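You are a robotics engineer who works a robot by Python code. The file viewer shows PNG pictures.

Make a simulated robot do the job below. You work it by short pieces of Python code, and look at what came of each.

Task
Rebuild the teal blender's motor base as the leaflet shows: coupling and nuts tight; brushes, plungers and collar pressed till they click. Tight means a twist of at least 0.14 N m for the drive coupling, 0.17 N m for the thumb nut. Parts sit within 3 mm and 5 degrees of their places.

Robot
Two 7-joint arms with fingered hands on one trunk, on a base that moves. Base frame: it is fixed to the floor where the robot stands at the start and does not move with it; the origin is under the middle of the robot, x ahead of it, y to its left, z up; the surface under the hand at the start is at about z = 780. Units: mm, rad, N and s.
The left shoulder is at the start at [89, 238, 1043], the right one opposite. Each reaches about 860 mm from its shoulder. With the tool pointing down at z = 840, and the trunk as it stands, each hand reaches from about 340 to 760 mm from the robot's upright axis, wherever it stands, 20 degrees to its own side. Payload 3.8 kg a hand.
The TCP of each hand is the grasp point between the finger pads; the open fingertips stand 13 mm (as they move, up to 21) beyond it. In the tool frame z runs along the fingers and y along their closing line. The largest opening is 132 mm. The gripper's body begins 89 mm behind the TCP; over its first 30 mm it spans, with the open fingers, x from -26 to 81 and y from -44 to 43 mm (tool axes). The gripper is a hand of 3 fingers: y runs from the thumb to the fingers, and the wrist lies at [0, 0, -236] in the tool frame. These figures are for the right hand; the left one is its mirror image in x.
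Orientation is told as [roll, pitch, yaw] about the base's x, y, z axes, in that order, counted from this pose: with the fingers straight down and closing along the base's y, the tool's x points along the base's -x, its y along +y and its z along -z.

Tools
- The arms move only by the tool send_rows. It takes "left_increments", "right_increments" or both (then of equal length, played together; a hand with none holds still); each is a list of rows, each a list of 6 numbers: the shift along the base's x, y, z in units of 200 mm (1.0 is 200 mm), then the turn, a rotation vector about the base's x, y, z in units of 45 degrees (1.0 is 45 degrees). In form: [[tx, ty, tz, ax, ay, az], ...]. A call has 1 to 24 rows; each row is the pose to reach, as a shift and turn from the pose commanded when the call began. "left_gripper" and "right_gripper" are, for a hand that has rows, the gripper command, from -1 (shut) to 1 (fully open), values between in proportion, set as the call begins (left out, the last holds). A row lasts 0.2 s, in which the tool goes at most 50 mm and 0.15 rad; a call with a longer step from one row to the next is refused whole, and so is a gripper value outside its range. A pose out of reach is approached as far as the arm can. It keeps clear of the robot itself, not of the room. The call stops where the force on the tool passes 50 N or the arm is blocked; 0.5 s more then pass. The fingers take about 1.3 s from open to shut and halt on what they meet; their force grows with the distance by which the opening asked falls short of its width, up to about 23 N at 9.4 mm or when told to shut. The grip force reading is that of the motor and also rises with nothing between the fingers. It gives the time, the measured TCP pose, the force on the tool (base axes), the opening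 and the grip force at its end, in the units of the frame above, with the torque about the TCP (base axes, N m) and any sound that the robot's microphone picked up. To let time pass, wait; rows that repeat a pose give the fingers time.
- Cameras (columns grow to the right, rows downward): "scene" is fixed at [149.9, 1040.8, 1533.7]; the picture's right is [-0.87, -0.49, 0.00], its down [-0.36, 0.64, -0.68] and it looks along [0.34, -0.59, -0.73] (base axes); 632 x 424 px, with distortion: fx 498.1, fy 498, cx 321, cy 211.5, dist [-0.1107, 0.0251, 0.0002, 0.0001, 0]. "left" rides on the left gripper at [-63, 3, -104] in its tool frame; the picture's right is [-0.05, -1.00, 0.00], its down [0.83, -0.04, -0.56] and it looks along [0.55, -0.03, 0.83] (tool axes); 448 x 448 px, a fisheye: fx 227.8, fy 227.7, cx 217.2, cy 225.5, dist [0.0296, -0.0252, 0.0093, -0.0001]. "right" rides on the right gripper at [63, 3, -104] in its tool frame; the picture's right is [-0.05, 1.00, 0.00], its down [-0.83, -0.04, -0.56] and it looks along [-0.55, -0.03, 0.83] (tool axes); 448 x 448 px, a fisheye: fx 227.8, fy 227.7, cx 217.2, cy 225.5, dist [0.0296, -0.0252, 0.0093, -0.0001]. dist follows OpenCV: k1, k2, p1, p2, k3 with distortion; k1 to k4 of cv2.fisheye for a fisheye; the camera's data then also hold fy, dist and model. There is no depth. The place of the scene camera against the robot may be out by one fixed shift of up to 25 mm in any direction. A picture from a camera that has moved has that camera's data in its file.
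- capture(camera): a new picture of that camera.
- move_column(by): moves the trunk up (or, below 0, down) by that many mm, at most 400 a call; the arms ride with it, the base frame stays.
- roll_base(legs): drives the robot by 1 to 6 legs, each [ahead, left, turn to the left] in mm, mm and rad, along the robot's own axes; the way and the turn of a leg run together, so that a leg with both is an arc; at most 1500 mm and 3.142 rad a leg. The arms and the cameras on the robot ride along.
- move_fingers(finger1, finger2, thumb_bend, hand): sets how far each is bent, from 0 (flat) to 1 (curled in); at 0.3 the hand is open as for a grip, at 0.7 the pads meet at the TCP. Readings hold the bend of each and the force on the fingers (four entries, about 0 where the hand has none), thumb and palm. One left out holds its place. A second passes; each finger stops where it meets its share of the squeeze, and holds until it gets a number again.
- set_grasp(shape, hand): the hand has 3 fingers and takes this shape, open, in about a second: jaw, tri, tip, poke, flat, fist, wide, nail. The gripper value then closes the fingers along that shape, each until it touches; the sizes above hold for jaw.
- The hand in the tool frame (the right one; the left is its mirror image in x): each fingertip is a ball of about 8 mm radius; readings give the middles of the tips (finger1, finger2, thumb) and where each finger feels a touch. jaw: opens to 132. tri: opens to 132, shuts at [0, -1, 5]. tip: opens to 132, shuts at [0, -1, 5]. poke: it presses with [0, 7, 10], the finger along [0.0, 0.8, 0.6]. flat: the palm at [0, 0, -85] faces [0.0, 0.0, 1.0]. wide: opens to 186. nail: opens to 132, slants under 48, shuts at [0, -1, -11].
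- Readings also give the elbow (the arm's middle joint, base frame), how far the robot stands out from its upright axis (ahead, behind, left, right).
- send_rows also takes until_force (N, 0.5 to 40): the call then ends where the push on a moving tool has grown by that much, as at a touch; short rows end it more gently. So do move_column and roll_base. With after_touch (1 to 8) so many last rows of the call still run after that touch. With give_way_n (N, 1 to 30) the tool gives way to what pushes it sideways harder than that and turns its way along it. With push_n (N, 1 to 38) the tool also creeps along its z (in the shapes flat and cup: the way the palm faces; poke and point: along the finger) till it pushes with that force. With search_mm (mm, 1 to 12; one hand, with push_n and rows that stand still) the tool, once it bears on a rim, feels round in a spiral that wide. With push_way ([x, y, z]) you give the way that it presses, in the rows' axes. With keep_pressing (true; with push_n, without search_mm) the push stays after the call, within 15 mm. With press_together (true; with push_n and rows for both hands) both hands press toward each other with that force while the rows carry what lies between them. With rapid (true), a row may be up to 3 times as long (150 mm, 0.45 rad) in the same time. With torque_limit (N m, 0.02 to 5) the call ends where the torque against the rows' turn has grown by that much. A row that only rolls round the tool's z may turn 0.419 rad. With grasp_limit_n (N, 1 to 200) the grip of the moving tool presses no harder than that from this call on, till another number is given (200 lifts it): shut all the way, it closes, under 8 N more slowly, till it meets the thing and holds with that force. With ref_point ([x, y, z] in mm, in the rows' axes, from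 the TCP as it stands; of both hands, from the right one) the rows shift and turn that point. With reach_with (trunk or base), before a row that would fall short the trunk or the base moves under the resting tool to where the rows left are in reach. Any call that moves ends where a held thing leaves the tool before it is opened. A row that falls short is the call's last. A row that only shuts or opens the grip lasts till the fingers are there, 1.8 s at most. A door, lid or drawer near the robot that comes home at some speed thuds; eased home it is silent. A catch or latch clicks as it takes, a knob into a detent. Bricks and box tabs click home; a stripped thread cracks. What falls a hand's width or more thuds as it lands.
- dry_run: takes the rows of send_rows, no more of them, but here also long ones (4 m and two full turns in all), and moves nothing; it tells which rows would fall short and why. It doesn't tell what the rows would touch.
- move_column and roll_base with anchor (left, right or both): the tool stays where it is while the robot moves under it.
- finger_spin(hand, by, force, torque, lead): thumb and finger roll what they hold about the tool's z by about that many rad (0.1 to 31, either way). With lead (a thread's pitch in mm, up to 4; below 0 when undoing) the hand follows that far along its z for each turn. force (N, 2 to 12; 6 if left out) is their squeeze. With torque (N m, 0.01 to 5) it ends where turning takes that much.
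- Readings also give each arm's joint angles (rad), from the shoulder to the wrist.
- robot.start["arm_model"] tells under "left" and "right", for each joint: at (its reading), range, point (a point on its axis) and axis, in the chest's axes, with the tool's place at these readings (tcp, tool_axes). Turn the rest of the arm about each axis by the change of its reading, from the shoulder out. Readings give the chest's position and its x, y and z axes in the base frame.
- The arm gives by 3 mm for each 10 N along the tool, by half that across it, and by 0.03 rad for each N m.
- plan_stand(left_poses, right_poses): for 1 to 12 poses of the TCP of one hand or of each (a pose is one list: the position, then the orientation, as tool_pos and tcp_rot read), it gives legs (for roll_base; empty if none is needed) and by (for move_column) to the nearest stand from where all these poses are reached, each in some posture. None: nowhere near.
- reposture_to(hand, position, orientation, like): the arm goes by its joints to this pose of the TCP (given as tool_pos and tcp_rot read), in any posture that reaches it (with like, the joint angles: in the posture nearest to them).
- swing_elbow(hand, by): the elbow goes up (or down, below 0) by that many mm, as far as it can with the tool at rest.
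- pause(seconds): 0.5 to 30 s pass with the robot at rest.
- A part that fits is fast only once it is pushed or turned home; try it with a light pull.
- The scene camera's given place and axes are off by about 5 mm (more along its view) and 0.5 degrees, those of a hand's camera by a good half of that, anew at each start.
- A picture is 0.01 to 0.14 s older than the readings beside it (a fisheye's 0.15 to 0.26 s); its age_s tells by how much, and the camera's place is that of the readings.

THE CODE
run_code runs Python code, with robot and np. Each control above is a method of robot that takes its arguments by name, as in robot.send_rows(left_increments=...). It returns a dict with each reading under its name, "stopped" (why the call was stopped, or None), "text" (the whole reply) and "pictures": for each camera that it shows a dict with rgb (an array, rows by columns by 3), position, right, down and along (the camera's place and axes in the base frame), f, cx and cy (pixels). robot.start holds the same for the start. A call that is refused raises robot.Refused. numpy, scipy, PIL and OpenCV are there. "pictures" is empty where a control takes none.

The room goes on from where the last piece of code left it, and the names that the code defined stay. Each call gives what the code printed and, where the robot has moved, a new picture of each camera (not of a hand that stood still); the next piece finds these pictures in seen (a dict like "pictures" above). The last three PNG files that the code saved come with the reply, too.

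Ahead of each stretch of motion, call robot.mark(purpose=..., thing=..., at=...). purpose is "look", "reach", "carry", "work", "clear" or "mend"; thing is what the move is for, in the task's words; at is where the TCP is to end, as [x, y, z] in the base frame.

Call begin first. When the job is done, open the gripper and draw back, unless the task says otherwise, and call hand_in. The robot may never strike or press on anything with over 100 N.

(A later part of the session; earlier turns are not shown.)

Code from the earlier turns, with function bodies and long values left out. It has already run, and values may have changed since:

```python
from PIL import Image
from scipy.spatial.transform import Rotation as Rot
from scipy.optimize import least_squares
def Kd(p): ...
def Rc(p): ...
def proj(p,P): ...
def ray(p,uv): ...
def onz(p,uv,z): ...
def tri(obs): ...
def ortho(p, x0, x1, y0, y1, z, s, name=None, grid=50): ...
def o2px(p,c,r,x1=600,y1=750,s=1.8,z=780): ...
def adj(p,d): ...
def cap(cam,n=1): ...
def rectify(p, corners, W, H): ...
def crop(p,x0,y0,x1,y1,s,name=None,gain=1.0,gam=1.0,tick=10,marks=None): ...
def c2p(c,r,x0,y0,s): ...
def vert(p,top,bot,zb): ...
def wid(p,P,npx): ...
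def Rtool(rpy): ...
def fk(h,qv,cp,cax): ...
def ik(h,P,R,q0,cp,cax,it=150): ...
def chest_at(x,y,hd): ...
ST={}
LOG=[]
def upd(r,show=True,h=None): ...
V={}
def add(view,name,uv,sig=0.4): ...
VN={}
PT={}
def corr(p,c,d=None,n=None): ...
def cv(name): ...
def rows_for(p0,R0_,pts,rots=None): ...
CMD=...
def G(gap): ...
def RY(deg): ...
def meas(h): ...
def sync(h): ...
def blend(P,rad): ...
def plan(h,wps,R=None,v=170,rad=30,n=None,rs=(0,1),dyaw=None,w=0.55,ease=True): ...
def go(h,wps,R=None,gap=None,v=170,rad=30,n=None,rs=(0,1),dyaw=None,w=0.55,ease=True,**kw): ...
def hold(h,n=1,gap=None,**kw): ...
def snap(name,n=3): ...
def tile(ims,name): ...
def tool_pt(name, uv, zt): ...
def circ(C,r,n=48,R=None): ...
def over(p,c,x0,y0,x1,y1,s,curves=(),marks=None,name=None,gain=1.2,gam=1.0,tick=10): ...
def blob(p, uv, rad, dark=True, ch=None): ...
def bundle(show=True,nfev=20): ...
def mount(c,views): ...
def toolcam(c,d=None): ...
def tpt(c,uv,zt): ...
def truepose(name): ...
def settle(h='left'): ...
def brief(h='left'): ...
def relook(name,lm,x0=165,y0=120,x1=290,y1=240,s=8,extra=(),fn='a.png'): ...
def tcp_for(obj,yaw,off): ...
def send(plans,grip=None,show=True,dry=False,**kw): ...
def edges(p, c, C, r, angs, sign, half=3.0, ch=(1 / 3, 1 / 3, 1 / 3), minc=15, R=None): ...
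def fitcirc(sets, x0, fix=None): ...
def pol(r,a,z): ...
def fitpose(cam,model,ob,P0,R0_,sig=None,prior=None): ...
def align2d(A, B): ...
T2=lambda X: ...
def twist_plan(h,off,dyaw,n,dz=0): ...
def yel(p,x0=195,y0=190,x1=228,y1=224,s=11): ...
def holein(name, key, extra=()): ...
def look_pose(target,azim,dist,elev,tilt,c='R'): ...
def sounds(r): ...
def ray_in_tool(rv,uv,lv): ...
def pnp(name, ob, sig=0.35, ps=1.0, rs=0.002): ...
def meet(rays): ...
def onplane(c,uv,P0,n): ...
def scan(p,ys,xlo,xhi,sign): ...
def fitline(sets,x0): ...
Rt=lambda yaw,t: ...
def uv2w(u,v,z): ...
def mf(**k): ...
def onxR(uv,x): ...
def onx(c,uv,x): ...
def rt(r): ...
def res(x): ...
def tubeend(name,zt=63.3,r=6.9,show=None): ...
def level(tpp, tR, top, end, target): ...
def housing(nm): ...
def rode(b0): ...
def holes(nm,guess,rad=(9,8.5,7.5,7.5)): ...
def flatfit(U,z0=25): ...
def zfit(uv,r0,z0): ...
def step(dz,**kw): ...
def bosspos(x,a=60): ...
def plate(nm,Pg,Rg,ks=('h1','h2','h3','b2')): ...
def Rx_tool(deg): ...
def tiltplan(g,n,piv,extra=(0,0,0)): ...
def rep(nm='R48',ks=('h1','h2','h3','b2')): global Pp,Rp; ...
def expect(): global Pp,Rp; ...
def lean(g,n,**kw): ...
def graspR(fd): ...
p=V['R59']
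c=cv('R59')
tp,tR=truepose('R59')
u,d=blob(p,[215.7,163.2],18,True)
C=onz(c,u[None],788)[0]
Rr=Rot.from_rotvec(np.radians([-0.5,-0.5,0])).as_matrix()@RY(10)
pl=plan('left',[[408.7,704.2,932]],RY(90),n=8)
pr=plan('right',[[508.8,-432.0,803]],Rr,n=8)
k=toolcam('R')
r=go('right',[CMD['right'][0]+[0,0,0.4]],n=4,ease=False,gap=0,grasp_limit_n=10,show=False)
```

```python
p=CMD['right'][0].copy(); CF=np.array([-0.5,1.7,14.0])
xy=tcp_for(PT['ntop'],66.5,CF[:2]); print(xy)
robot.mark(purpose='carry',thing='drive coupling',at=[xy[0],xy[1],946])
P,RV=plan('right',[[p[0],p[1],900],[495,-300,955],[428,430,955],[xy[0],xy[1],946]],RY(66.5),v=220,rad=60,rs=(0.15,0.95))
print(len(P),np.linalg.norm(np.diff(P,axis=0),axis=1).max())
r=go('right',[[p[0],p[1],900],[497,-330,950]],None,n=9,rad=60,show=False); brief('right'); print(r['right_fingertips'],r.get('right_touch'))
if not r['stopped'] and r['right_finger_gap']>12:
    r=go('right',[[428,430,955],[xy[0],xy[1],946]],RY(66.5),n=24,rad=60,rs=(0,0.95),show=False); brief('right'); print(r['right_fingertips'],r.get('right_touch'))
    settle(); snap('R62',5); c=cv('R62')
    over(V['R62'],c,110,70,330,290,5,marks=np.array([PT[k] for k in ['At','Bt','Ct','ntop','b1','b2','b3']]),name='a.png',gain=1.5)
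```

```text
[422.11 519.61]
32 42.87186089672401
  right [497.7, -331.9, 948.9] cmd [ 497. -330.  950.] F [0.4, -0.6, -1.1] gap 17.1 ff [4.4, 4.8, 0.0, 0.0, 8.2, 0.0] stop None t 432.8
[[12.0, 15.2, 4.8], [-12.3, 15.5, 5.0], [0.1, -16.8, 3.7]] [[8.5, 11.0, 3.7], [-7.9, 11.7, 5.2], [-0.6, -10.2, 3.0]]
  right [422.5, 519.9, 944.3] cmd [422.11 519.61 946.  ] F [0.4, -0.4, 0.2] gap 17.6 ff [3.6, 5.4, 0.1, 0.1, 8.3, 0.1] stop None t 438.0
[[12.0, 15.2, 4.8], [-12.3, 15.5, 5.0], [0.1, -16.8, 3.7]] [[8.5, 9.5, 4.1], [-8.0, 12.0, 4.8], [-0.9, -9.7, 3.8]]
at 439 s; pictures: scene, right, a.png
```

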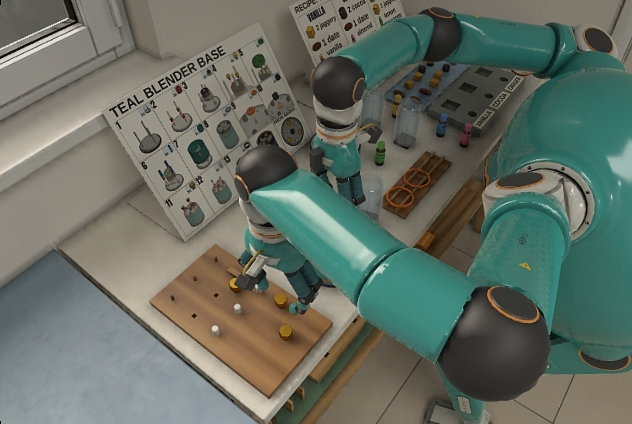

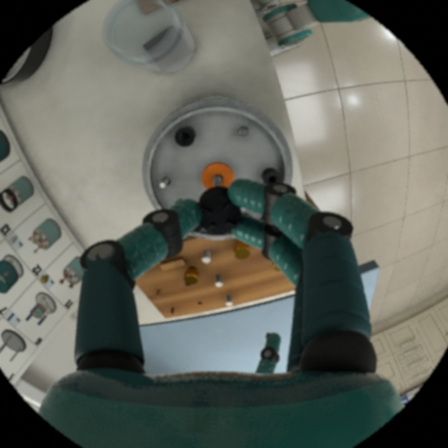

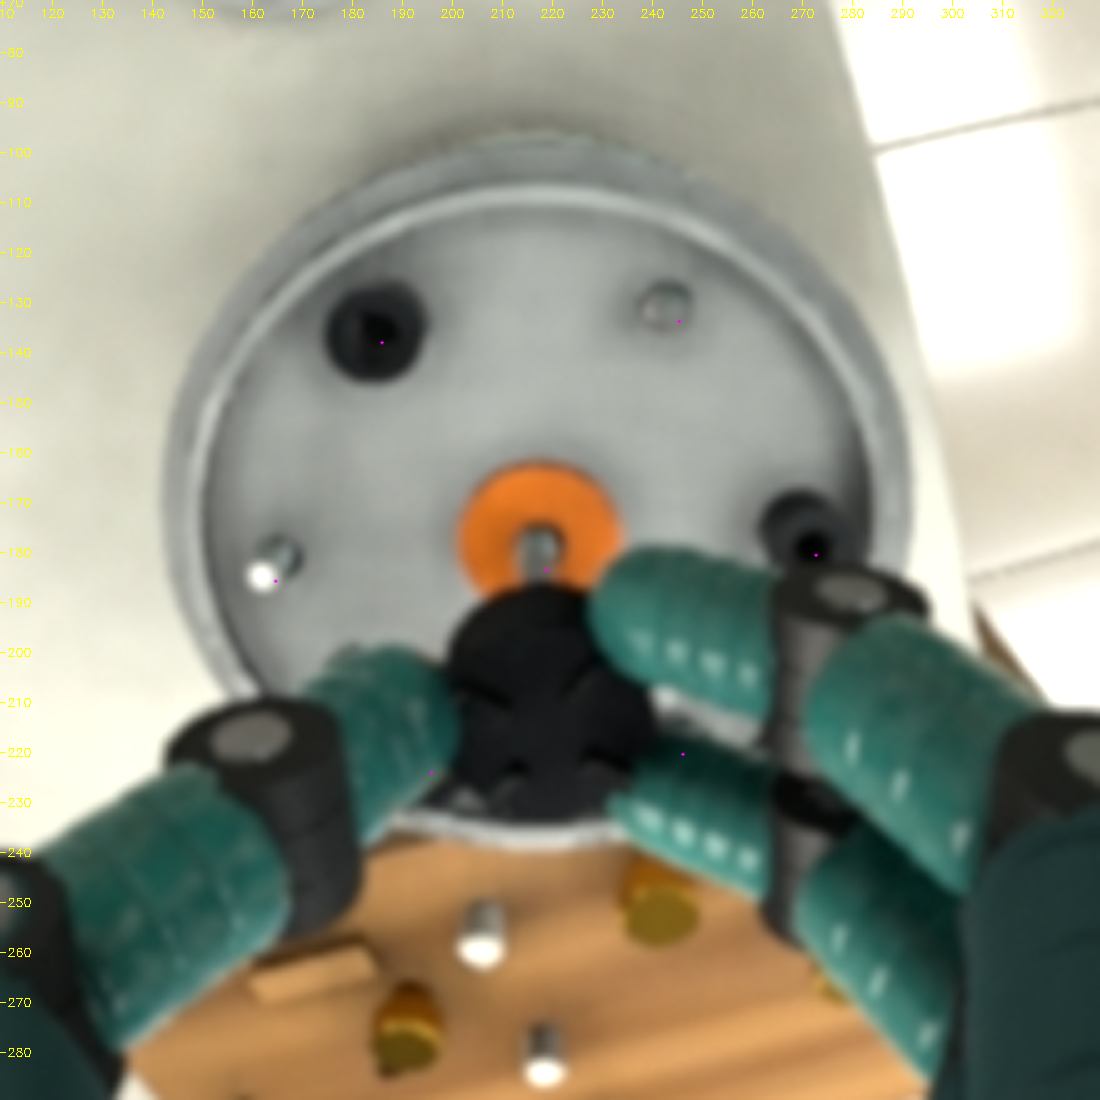

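```python
p=V['R62']
ob={'At':blob(p,[162,184.7],5,False)[0],'b3':blob(p,[185,136],6,True)[0],'b2':blob(p,[272.2,178.5],5.5,True)[0],'wh1':blob(p,[206,259.5],6,False)[0],'wh2':blob(p,[218.5,283.7],6,False)[0],'nut2':np.array([241.8,253.2]),'ntop':np.array([217.3,182.8])}
print(ob)
tp,tR=pnp('R62',ob,sig=0.5,ps=4); print(tp,np.degrees(Rot.from_matrix(tR@RY(66.5).T).as_rotvec()))
c=cv('R62'); k=toolcam('R')
a=over(p,k,185,160,255,240,9,curves=[circ([-0.5,1.7,14],12),circ([-0.5,1.7,2.5],12)],gain=2.5)
snap('L76',4); b=crop(V['L76'],170,290,270,370,9,gain=1.3)
Image.fromarray(np.hstack([a,b])).save('a.png')
w=tp+tR@CF; print(w,PT['ntop']-w)
```

```text
{'At': array([162.05, 184.9 ]), 'b3': array([185.38, 135.74]), 'b2': array([272.03, 179.31]), 'wh1': array([205.98, 259.77]), 'wh2': array([218.55, 284.36]), 'nut2': array([241.8, 253.2]), 'ntop': array([217.3, 182.8])}
R62 pnp [ 0.23  2.13 -2.4 ] [-0.03  0.09  0.18] [ 0.2 -0.2 -1.5  0.4  0.2  0.3  0.3  0.   0.4 -0.3  0.4 -0.3  0.  -0.3]
[422.27 520.61 944.35] [-0.01  0.48 -0.26]
[420.8  521.75 930.36] [ -0.05  -1.   -30.21]
at 439 s; pictures: a.png
```

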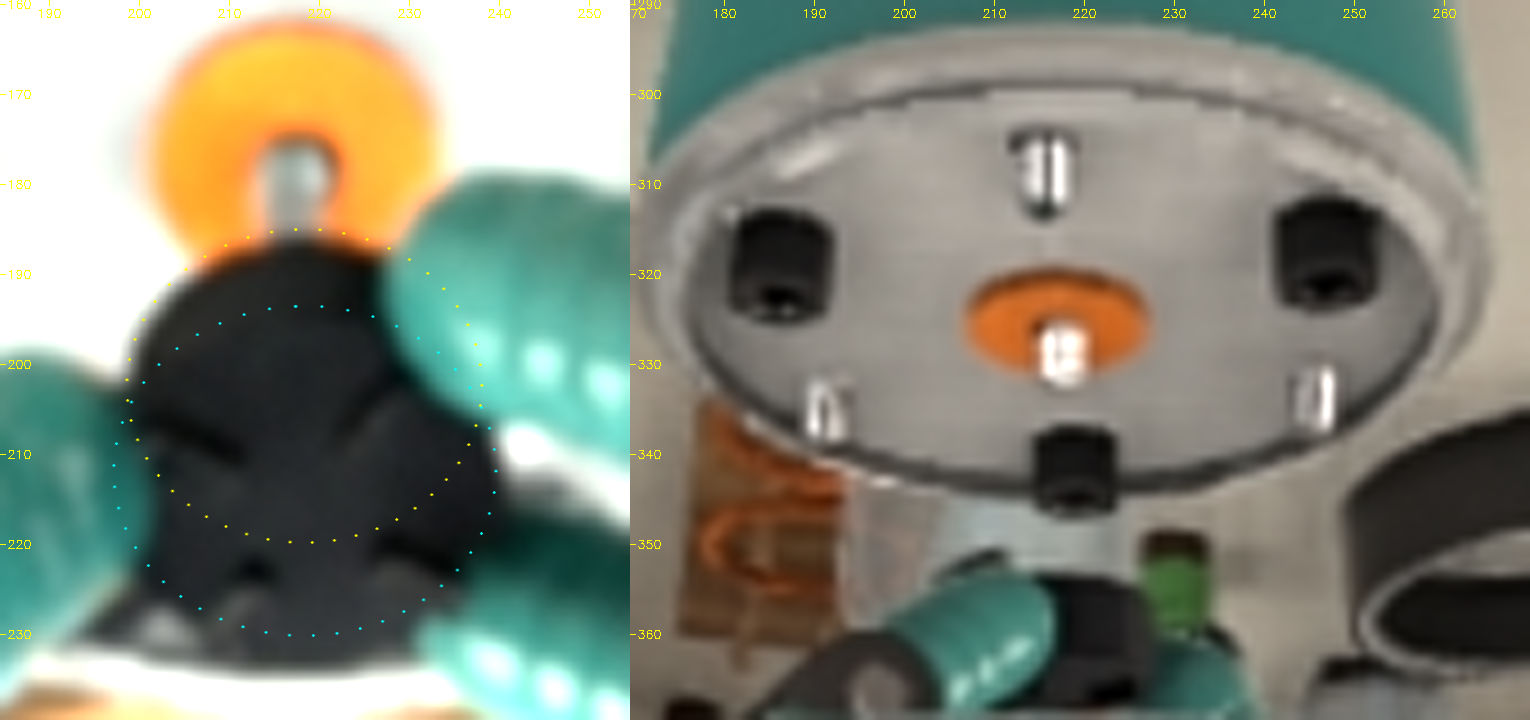

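```python
CF=np.array([-0.7,1.8,14.0])
d,dR=level(tp,tR,CF-[0,0,12],CF,PT['ntop']+[0,0,2.5])
robot.mark(purpose='carry',thing='drive coupling',at=[422.2,519.4,912])
r=go('right',[CMD['right'][0]+d],dR@CMD['right'][1],n=5,show=False); brief('right'); settle(); snap('R63',5); snap('L77',4)
c=cv('R63'); a=over(V['R63'],c,120,100,320,260,5,marks=np.array([PT[k] for k in ['At','Bt','Ct','ntop','b1','b2','b3']]),gain=1.5,name='a.png')
crop(V['L77'],170,290,270,370,10,gain=1.5,name='b.png');
```

```text
tilt 0.48 shift [ -0.16  -1.22 -27.7 ]
  right [421.3, 518.6, 916.2] cmd [421.95 518.39 918.3 ] F [0.0, 0.1, -0.2] gap 17.3 ff [4.2, 5.1, 0.0, 0.0, 8.3, 0.1] stop None t 440.0
at 441 s; pictures: scene, right, a.png, b.png
```

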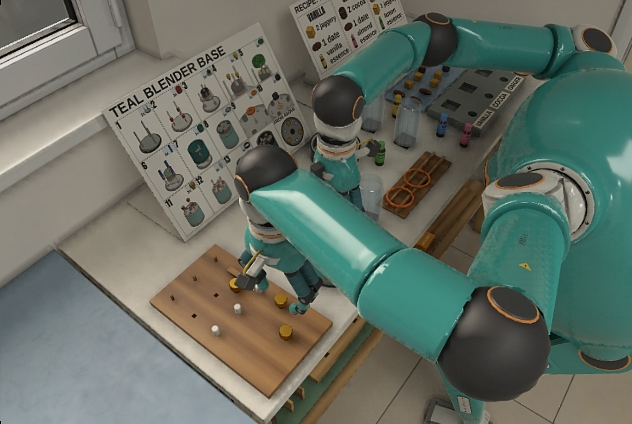

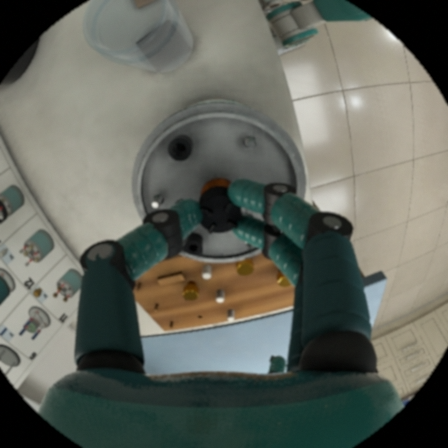

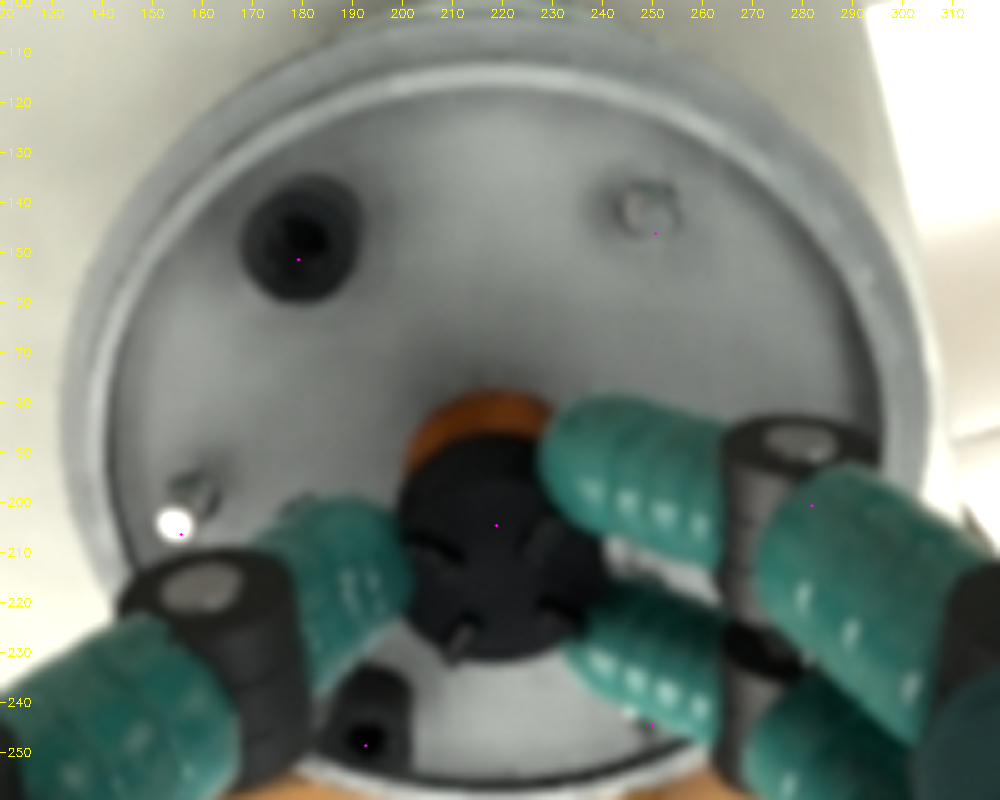

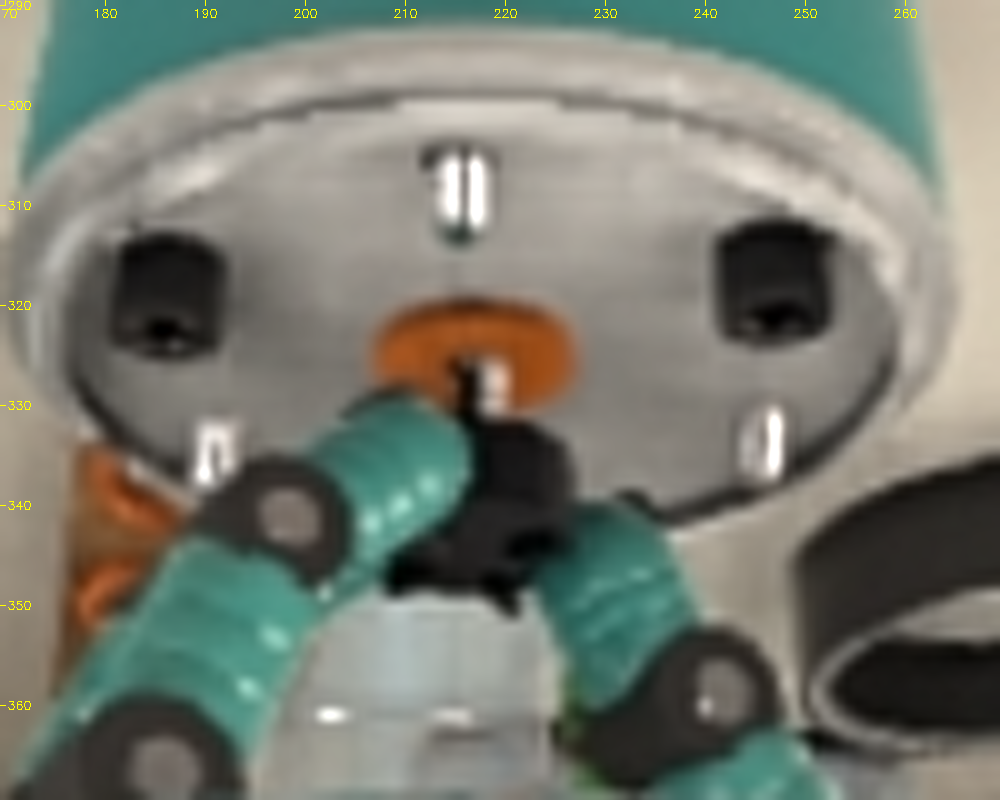

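```python
p=V['R63']; c=cv('R63')
ob={'At':blob(p,[154.5,204.5],6,False)[0],'b3':np.array([179.3,148.2]),'b1':blob(p,[192.8,247.3],5.5,True)[0]}
for kk in ['wh1','wh2','wh3']: ob[kk]=blob(p,proj(c,PT[kk][None])[0]+[0,-0.5],5,False)[0]
tp,tR=pnp('R63',ob,sig=0.5,ps=4); w=tp+tR@CF; print(tp,w,PT['ntop']-w,np.degrees(Rot.from_matrix(tR@RY(66.5).T).as_rotvec()))
pl=V['L77']; cl=cv('L77')
ob={'b1':np.array([246.8,320.8]),'b2':np.array([185.8,322.6])}
for kk in ['wh1','wh2','wh3']: ob[kk]=blob(pl,proj(cl,PT[kk][None])[0],7,False)[0]
ob['nut3']=blob(pl,proj(cl,PT['nut3'][None])[0],16,True)[0]+[0,0.3]
pnp('L77',ob,sig=0.5,ps=4); cl=cv('L77')
a=over(pl,cl,195,310,240,355,16,curves=[circ(w,12,24),circ(w+[0,0,11.5],12,24),circ(PT['ntop'],3,12),circ([420.3,520.1,891],12.5,24)],gain=2)
k=toolcam('R'); b=over(p,k,192,182,242,237,720/55,curves=[circ(CF,12),circ(CF-[0,0,11.5],12)],gain=2.5)
Image.fromarray(np.hstack([a,b[:720]])).save('a.png')
```

```text
R63 pnp [ 1.55  2.02 -1.82] [-0.04  0.07  0.16] [ 0.3 -0.  -0.3 -0.  -0.5  0.3  0.4  0.2  0.6  0.   0.1 -1. ]
[422.53 519.2  915.33] [421.06 520.46 901.33] [-0.31  0.29 -1.18] [-0.47  0.42 -0.38]
L77 pnp [1.57 0.1  0.84] [-0.06  0.08  0.12] [ 0.3  0.7  0.2  0.2 -0.3 -0.2 -0.5 -0.4 -0.5 -0.1  0.7  0.1]
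at 441 s; pictures: a.png
```

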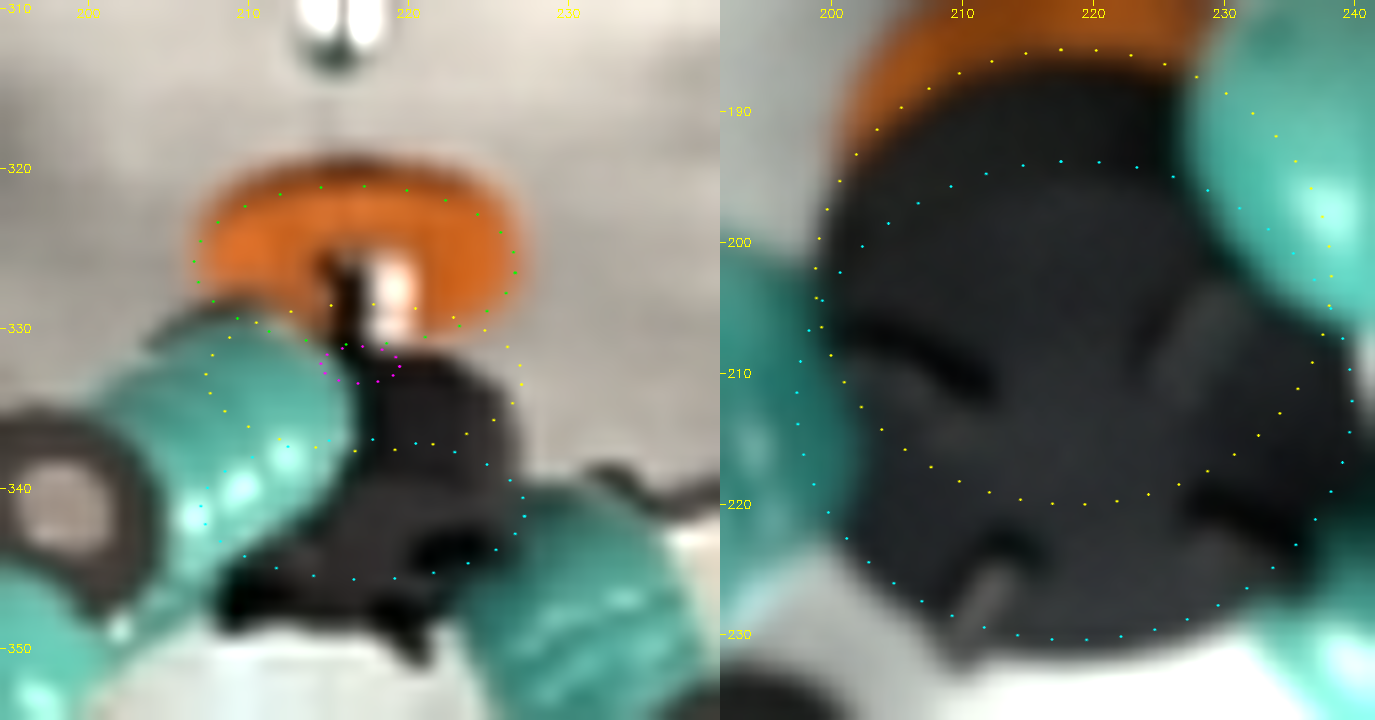

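```python
cr=cv('R63'); cl=cv('L77')
def ext(c,C,r):
    uv=proj(c,circ(C,r,180)); return uv[:,0].min(),uv[:,0].max(),uv[:,1].min(),uv[:,1].max()
def res(x):
    b=np.r_[x[:2],x[2]]; t=np.r_[x[:2],x[2]+x[3]]; r=x[4]
    rb,rt,lb,lt=ext(cr,b,r),ext(cr,t,r),ext(cl,b,r),ext(cl,t,r)
    return np.array([rb[2]-186.7,rt[2]-195.3,rt[3]-231.9,rb[0]-199.3,rt[1]-240.3,lb[2]-331.3,lt[3]-348.5,lb[1]-227.0,(r-12)*1.0])
s=least_squares(res,[421,520.5,903,11.5,12]); print(s.x,s.fun)
tp,tR=truepose('R63'); print(tR.T@(s.x[:3]-tp))
a=over(pl,cl,195,310,240,355,16,curves=[circ(s.x[:3],s.x[4],24),circ(s.x[:3]+[0,0,s.x[3]],s.x[4],24),circ(PT['ntop'],3,12)],gain=2)
b=over(p,cr,192,182,242,237,720/55,curves=[circ(s.x[:3],s.x[4],24),circ(s.x[:3]+[0,0,s.x[3]],s.x[4],24)],gain=2.5)
Image.fromarray(np.hstack([a,b[:720]])).save('a.png')
# fingertips of the right hand as the left camera sees them
tips=np.array(ST['right_fingertips'])@tR.T+tp; print(tips,proj(cl,tips))
```

```text
[420.54 519.81 904.74  11.46  11.74] [-0.06 -0.01  0.2  -0.23 -0.    0.03 -0.26 -0.5  -0.26]
[ 0.14  2.03 10.6 ]
[[403.74 514.35 910.7 ]
 [413.3  536.69 910.25]
 [437.22 512.89 912.37]] [[202.59 341.58]
 [211.21 333.1 ]
 [230.1  344.17]]
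at 441 s; pictures: a.png
```

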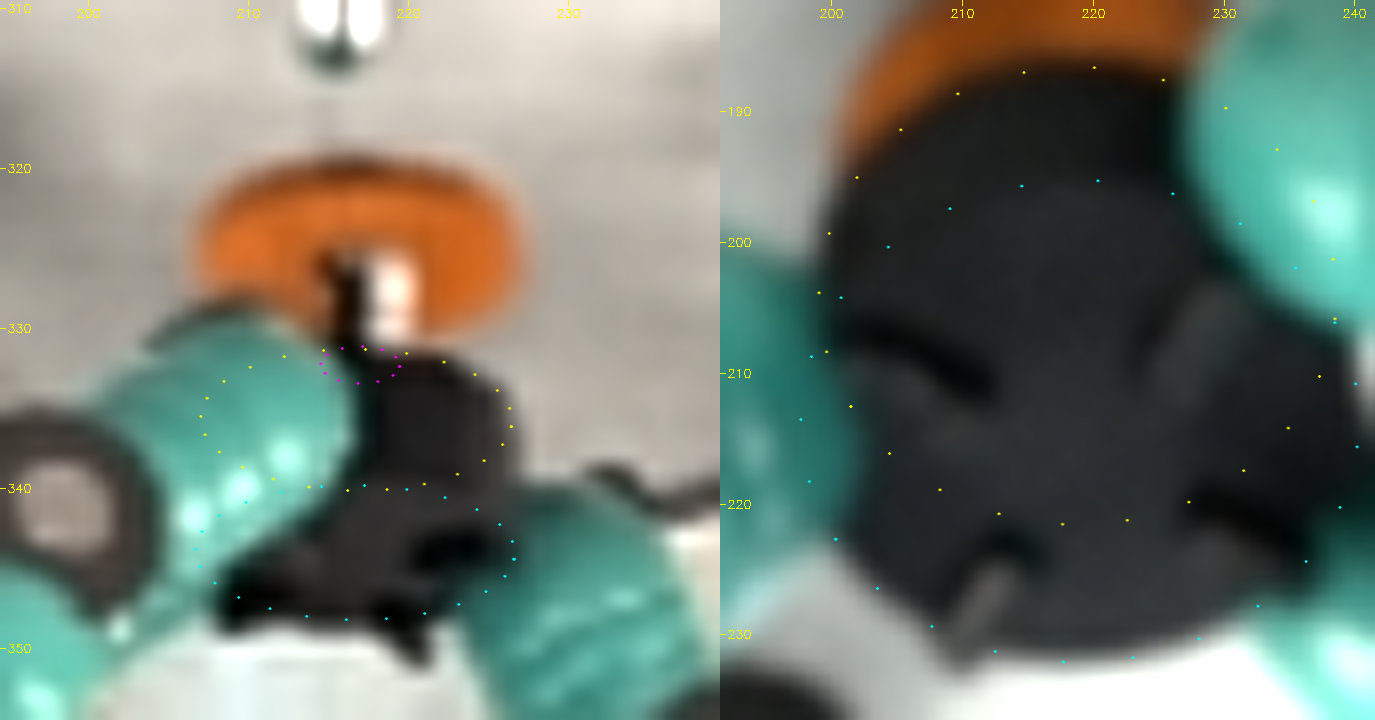

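```python
p0=CMD['right'][0].copy(); Rr=Rot.from_rotvec(np.radians([0.4,-0.35,0])).as_matrix()@CMD['right'][1]
r=go('right',[p0+[0.35,0.9,-2.5]],Rr,n=2,ease=False,show=False)
r=go('right',[CMD['right'][0]+[0,0,-9]],n=7,ease=False,until_force=3,show=False); brief('right'); print(sounds(r),r['right_fingertips'],r.get('right_touch'))
settle(); print(ST['right_mean force'],ST['right_moment']); snap('R64',5); snap('L78',4)
c=cv('R64'); over(V['R64'],c,120,100,320,260,5,marks=np.array([PT[k] for k in ['At','Bt','Ct','ntop','b1','b2','b3']]),gain=1.5,name='a.png')
VN['L78']=VN['L77']; cl=cv('L78')
over(V['L78'],cl,195,310,240,355,16,curves=[circ(PT['ntop'],11.74,24),circ(PT['ntop']+[0,0,11.46],11.74,24)],gain=2,name='b.png');
```

```text
right [423.3, 518.8, 909.2] cmd [422.3  519.29 909.2 ] F [1.1, -0.3, 0.2] gap 17.1 ff [3.7, 5.8, 0.1, 0.1, 9.7, 0.1] stop stopped in row 7 (right hand): the force on the tool changed by as much as was asked; the commanded pose now lies on the row's line, as far along as the tool got t 443.4
[] [[12.0, 15.2, 4.8], [-12.3, 15.5, 5.0], [0.4, -16.8, 3.0]] [[8.3, 9.7, 5.2], [-7.3, 12.2, 5.1], [-0.1, -9.7, 3.8]]
[1.19, -0.56, 0.93] [0.03, 0.04, 0.02]
at 444 s; pictures: scene, right, a.png, b.png
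```

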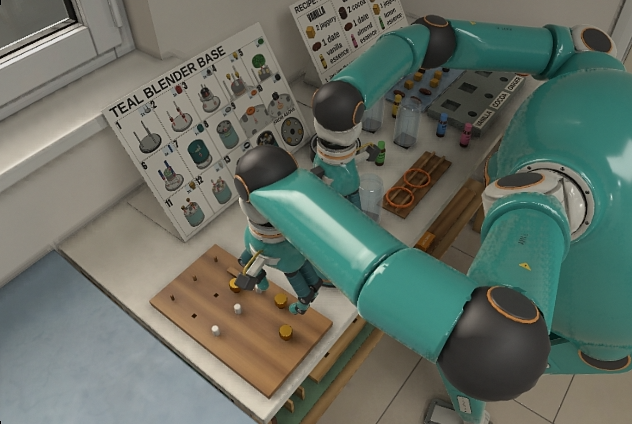

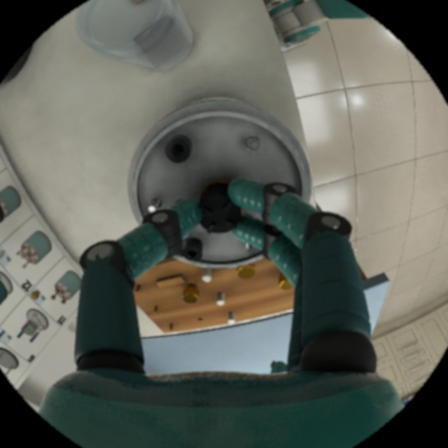

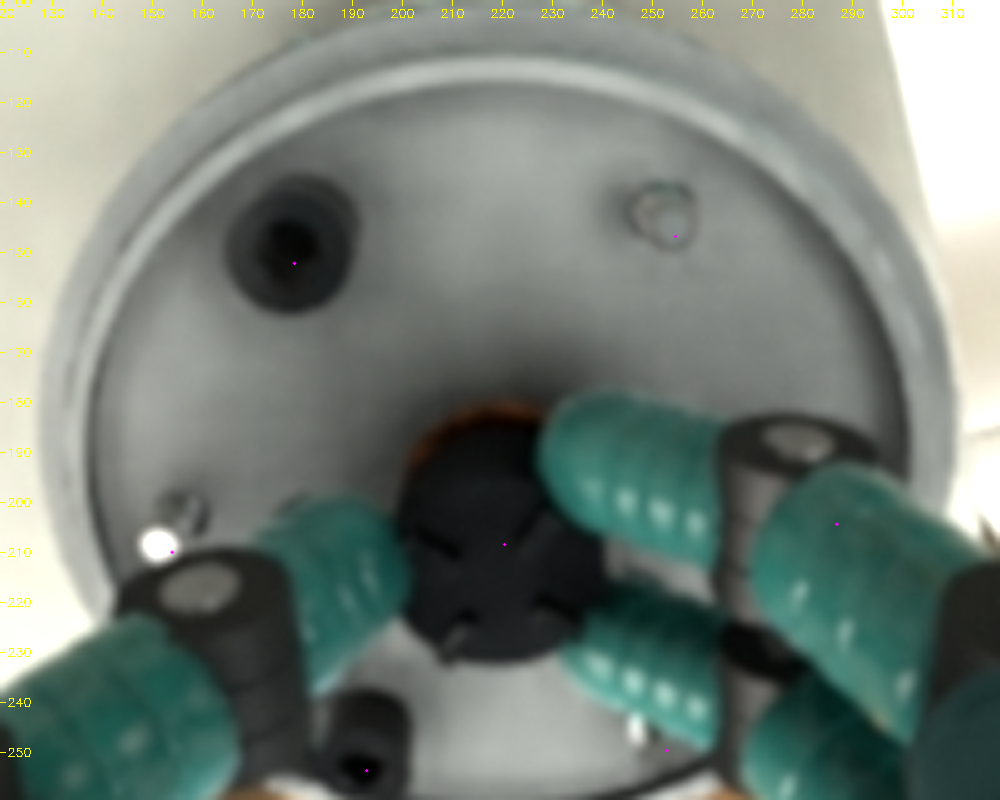

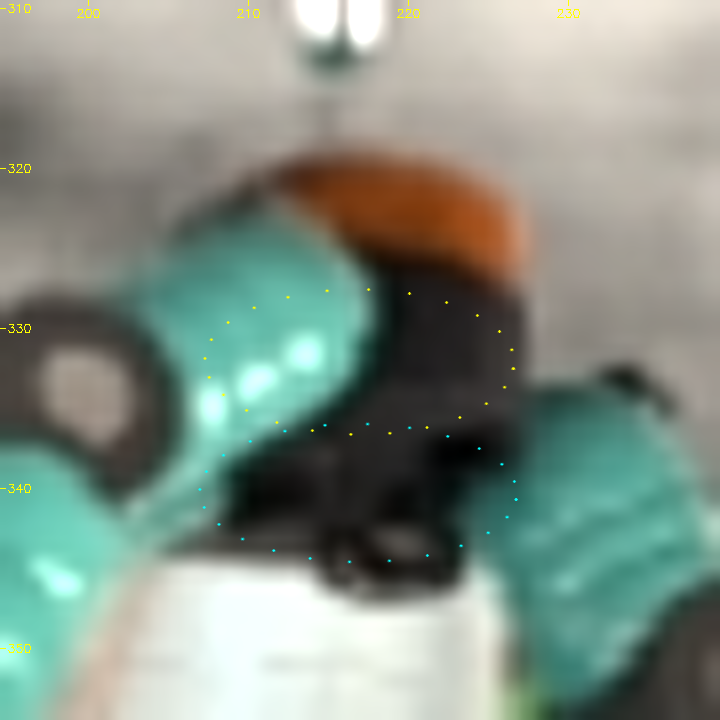

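```python
a=crop(V['R63'],192,175,247,238,11,gain=3.5); b=crop(V['R64'],192,175,247,238,11,gain=3.5)
Image.fromarray(np.hstack([a,b])).save('a.png')
a=crop(V['L77'],200,315,237,355,16,gain=3); b=crop(V['L78'],200,315,237,355,16,gain=3)
Image.fromarray(np.hstack([a,b])).save('b.png')
print(LOG[-1])
```

```text
{'stopped': "stopped in row 7 (right hand): the force on the tool changed by as much as was asked; the commanded pose now lies on the row's line, as far along as the tool got", 'text': "time_s: 443.4\nleft_tool_pos: [410.8, 706.4, 930.6]\nleft_tcp_rot: [0.0, 0.006, 1.571]\nleft_wrist_force: [0.0, -0.1, 0.2]\nleft_moment: [-0.02, -0.04, -0.03]\nleft_finger_gap: 46.8\nleft_grip_force: 0.1\nleft_shape: tip\nleft_bend: [0.56, 0.56, 0.56]\nleft_finger forces: [0.0, 0.0, 0.1, 0.0, 0.1, 0.0]\nleft_fingertips: [[-12.5, 30.6, 5.1], [12.1, 30.6, 5.1], [-0.2, -32.3, 3.7]]\nleft_joint angles: [1.569, 2.161, -1.018, 2.087, -1.159, 1.478, 0.394]\nleft_elbow: [126.9, 799.5, 1184.2]\nright_tool_pos: [423.3, 518.8, 909.2]\nright_tcp_rot: [-0.004, 0.002, 1.151]\nright_wrist_force: [1.1, -0.3, 0.2]\nright_moment: [0.03, 0.0, 0.01]\nright_finger_gap: 17.1\nright_grip_force: 10.4\nright_shape: tip\nright_bend: [0.66, 0.65, 0.65]\nright_finger forces: [3.7, 5.8, 0.1, 0.1, 9.7, 0.1]\nright_fingertips: [[12.0, 15.2, 4.8], [-12.3, 15.5, 5.0], [0.4, -16.8, 3.0]]\nright_touch: [[8.3, 9.7, 5.2], [-7.3, 12.2, 5.1], [-0.1, -9.7, 3.8]]\nright_joint angles: [2.34, -0.044, -1.22, 1.019, 1.681, -1.66, -1.148]\nright_elbow: [392.9, 225.3, 1114.5]\nright joints allow a turn about the tool's z of: [4.189, -1.745]\ntrunk travel left (down, up): [-358.0, 123.0]\nrobot x, y, heading: [46.8, 262.7, 0.002]\nstands out: [438.0, 280.0, 609.0, 317.0]\nchest position: [90.4, 264.0, 1056.6]\nchest axes: [[0.8797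, 0.0007, -0.4755], [-0.0008, 1.0, 0.0001], [0.4755, 0.0003, 0.8797]]\nstopped in row 7 (right hand): the force on the tool changed by as much as was asked; the commanded pose now lies on the row's line, as far along as the tool got", 'time_s': 443.4, 'left_tool_pos': [410.8, 706.4, 930.6], 'left_tcp_rot': [0.0, 0.006, 1.571], 'left_wrist_force': [0.0, -0.1, 0.2], 'left_moment': [-0.02, -0.04, -0.03], 'left_finger_gap': 46.8, 'left_grip_force': 0.1, 'left_shape': 'tip', 'left_bend': [0.56, 0.56, 0.56], 'left_finger forces': [0.0, 0.0, 0.1, 0.0, 0.1, 0.0], 'left_fingertips': [[-12.5, 30.6, 5.1], [12.1, 30.6, 5.1], [-0.2, -32.3, 3.7]], 'left_joint angles': [1.569, 2.161, -1.018, 2.087, -1.159, 1.478, 0.394], 'left_elbow': [126.9, 799.5, 1184.2], 'right_tool_pos': [423.3, 518.8, 909.2], 'right_tcp_rot': [-0.004, 0.002, 1.151], 'right_wrist_force': [1.1, -0.3, 0.2], 'right_moment': [0.03, 0.0, 0.01], 'right_finger_gap': 17.1, 'right_grip_force': 10.4, 'right_shape': 'tip', 'right_bend': [0.66, 0.65, 0.65], 'right_finger forces': [3.7, 5.8, 0.1, 0.1, 9.7, 0.1], 'right_fingertips': [[12.0, 15.2, 4.8], [-12.3, 15.5, 5.0], [0.4, -16.8, 3.0]], 'right_touch': [[8.3, 9.7, 5.2], [-7.3, 12.2, 5.1], [-0.1, -9.7, 3.8]], 'right_joint angles': [2.34, -0.044, -1.22, 1.019, 1.681, -1.66, -1.148], 'right_elbow': [392.9, 225.3, 1114.5], "right joints allow a turn about the tool's z of": [4.189, -1.745], 'trunk travel left (down, up)': [-358.0, 123.0], 'robot x, y, heading': [46.8, 262.7, 0.002], 'stands out': [438.0, 280.0, 609.0, 317.0], 'chest position': [90.4, 264.0, 1056.6], 'chest axes': [[0.8797, 0.0007, -0.4755], [-0.0008, 1.0, 0.0001], [0.4755, 0.0003, 0.8797]], 'stopped in row 7 (right hand)': "the force on the tool changed by as much as was asked; the commanded pose now lies on the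 row's line, as far along as the tool got"}
at 444 s; pictures: a.png, b.png
```

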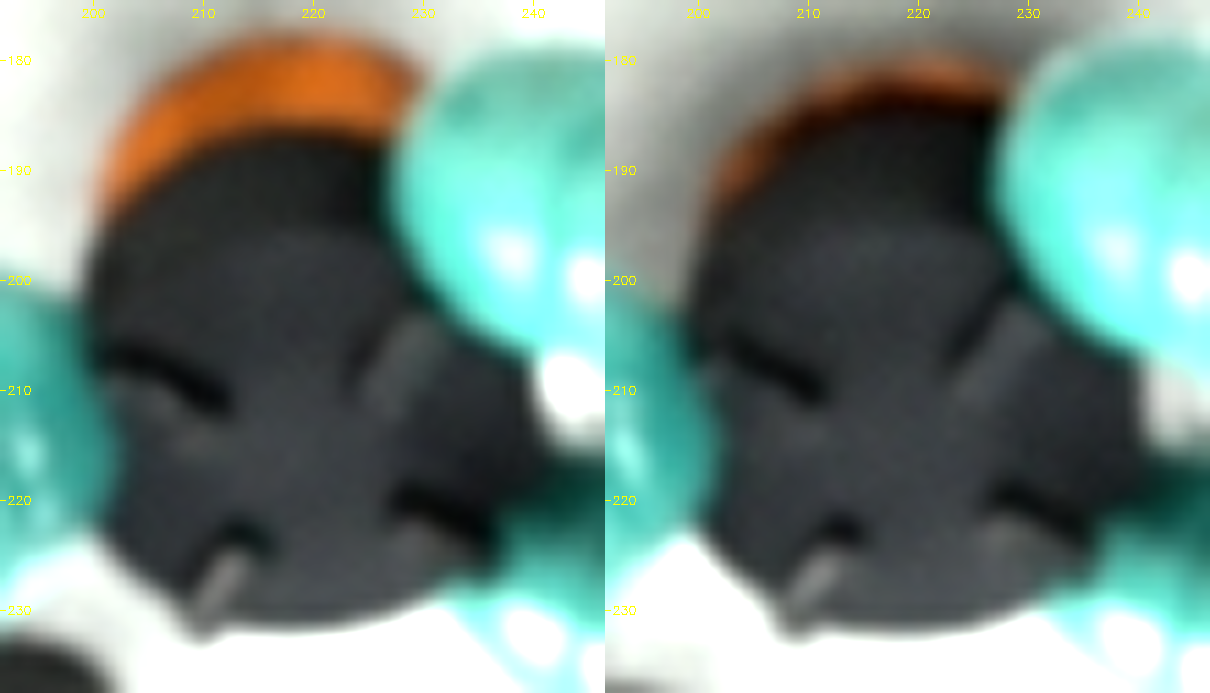

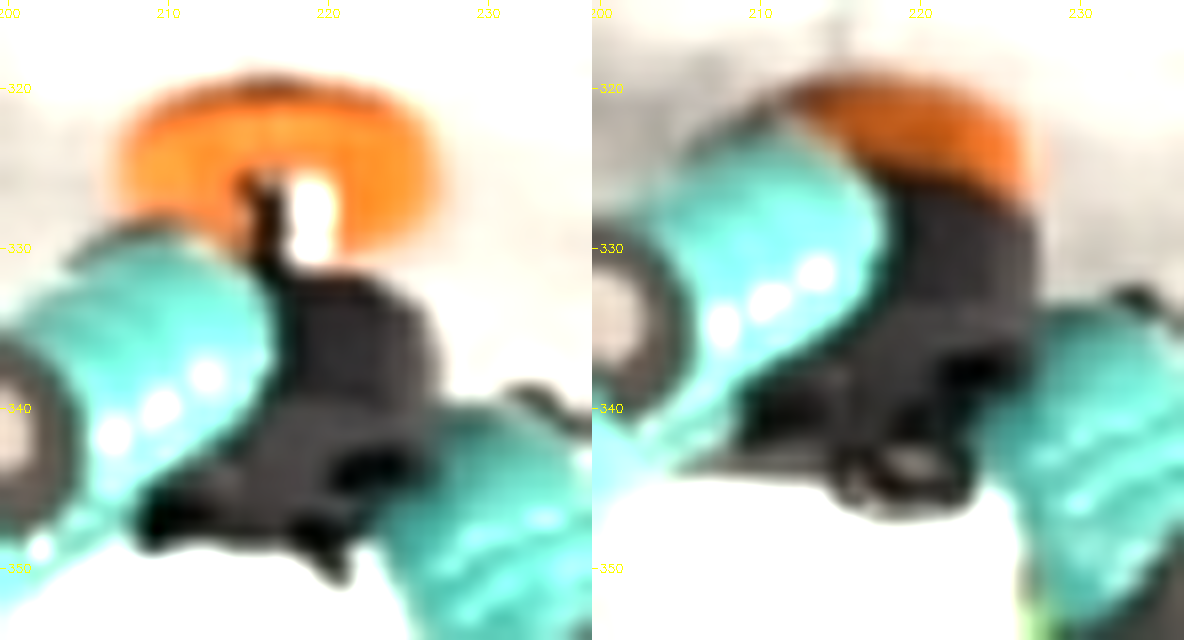

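```python
def roll(h,off,dyaw,n,dz=0,ease=True,gap=None,**kw):
    # turn about the held part's upright axis; off = its place in the tool frame
    p0,Ra=CMD[h]; ref=Ra@np.array([off[0],off[1],0]); t=np.arange(1,n+1)/n; a=0.15
    u=np.where(t<a,t*t/(2*a),np.where(t>1-a,(1-a)-(1-t)**2/(2*a),t-a/2))/(1-a) if ease else t
    rows=[[0,0,dz*x/200,0,0,dyaw*x/45] for x in u]
    A={h+'_increments':rows}
    if gap is not None: A[h+'_gripper']=G(gap)
    y0=meas(h)[1]
    r=robot.send_rows(**A,ref_point=ref.tolist(),**kw); upd(r,False); LOG.append({k:v for k,v in r.items() if k!='pictures'})
    done=dyaw
    if r['stopped']:
        m=np.degrees(Rot.from_matrix(meas(h)[1]@y0.T).as_rotvec()[2]); done=m if m*dyaw>-20*abs(dyaw) else m+360*np.sign(dyaw)
    Rz=Rot.from_euler('z',done,degrees=True).as_matrix()
    CMD[h]=[p0+ref-Rz@ref+[0,0,dz*done/dyaw if dyaw else dz],Rz@Ra]
    if 'push_n' in kw: CMD[h][0][2]=meas(h)[0][2]
    r['done']=done
    return r
robot.mark(purpose='work',thing='drive coupling',at=[421,520,908])
try:
    r=roll('right',(0,1.8),-200,14,push_n=3,torque_limit=0.1)
    brief('right'); print(r['done'],sounds(r),r['right_moment'],r['right_fingertips'],r['right_tcp_rot'],r["right joints allow a turn about the tool's z of"])
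    settle(); print(ST['right_mean force'],ST['right_moment'],ST['right_tool_pos']); snap('R65',4); snap('L79',4); VN['L79']=VN['L77']
    a=crop(V['L78'],170,295,270,370,7,gain=1.5); b=crop(V['L79'],170,295,270,370,7,gain=1.5); Image.fromarray(np.hstack([a,b])).save('a.png')
    crop(V['R65'],170,165,270,255,9,gain=2.5,name='b.png')
except robot.Refused as e: print('refused',e)
```

```text
right [418.7, 521.1, 907.6] cmd [419.35 521.25 907.6 ] F [3.5, 2.1, 2.0] gap 16.5 ff [6.4, 4.5, 0.0, 0.0, 8.3, 0.0] stop None t 447.1
-200 [] [0.01, -0.01, 0.03] [[12.0, 15.2, 4.8], [-12.3, 15.5, 5.0], [-0.3, -16.8, 4.2]] [-0.005, -0.002, -2.338] [0.698, -5.236]
[2.9, 2.11, 2.68] [-0.01, -0.02, 0.01] [418.7, 521.1, 907.6]
at 448 s; pictures: scene, right, a.png, b.png
```

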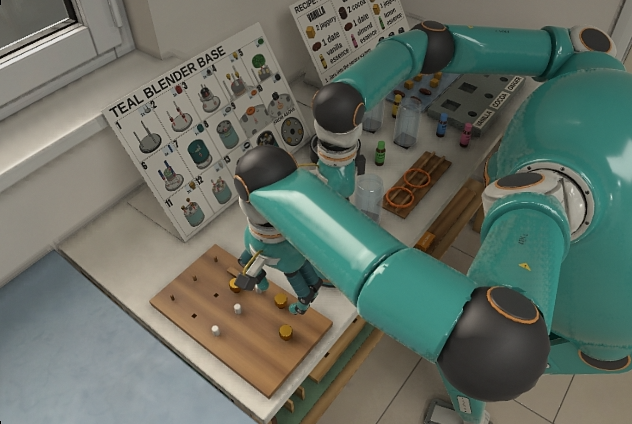

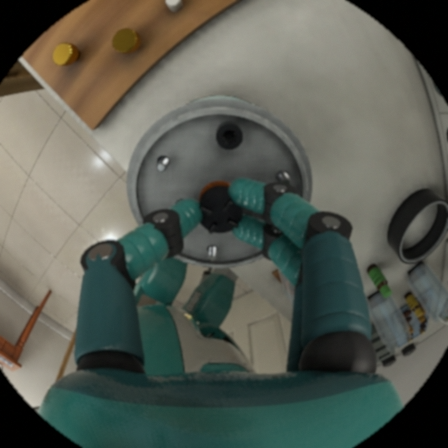

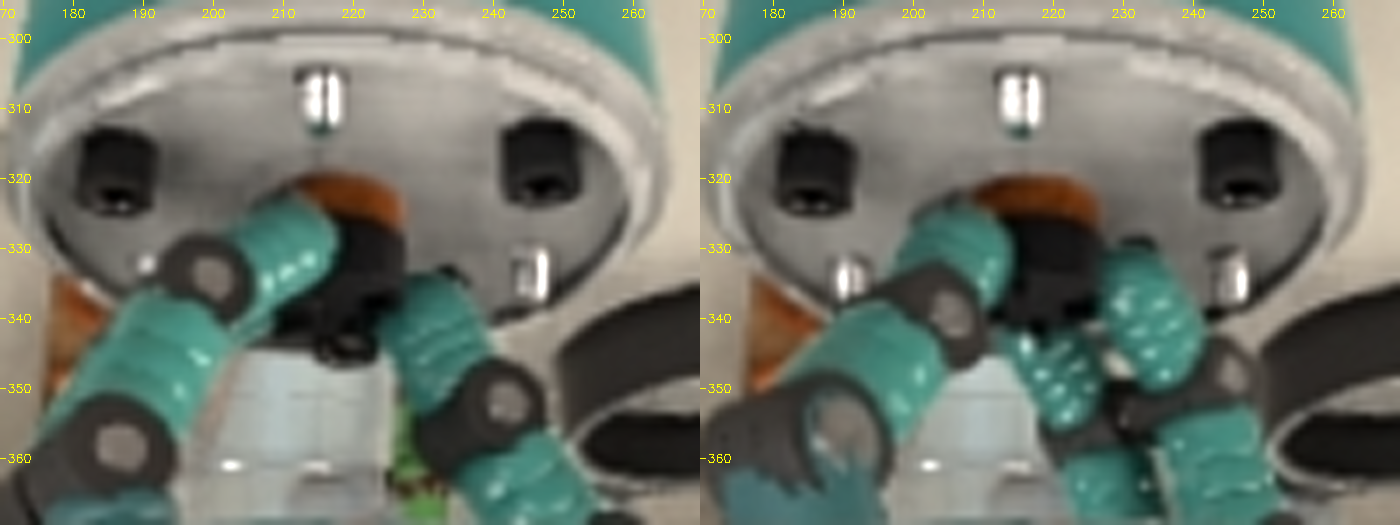

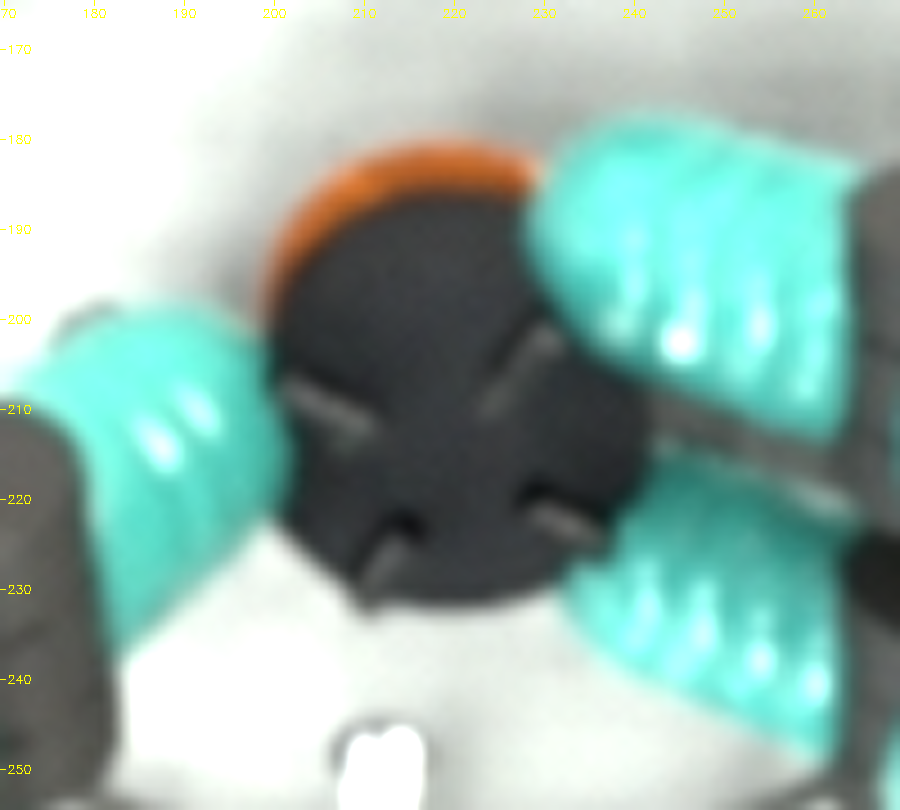

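```python
p0=CMD['right'][0].copy()
r=go('right',[p0+[0.6,0.45,2.2]],n=3,ease=False,show=False); settle(); brief('right'); print(ST['right_mean force'],sounds(r))
snap('L80',6); VN['L80']=VN['L77']
def prof(nm,x0=217,x1=221,y0=316,y1=334):
    im=V[nm]['flt']; return (im[y0:y1,x0:x1,0]-im[y0:y1,x0:x1,2]).mean(1).round(0)
for nm in ['L77','L78','L79','L80']: print(nm,prof(nm))
```

```text
right [420.1, 522.5, 907.2] cmd [419.95 521.7  909.8 ] F [1.1, -0.2, -1.8] gap 16.4 ff [5.5, 5.6, 0.0, 0.1, 8.1, 0.1] stop None t 448.7
[0.15, 0.24, -1.09] []
L77 [ 9.  9. 11. 19. 38. 61. 80. 84. 74. 54. 35. 25. 23. 22. 18. 11.  4. -0.]
L78 [  8.   9.  12.  22.  37.  50.  55.  52.  41.  24.   8.  -3.  -8. -10. -10.  -9.  -8.  -5.]
L79 [ 7.  8. 11. 20. 36. 50. 56. 53. 42. 26. 10.  2.  0.  0.  0.  0.  1.  1.]
L80 [ 8.  9. 12. 22. 37. 50. 53. 48. 36. 20.  8.  2.  0.  0.  0.  0.  0.  1.]
at 449 s; pictures: scene
```

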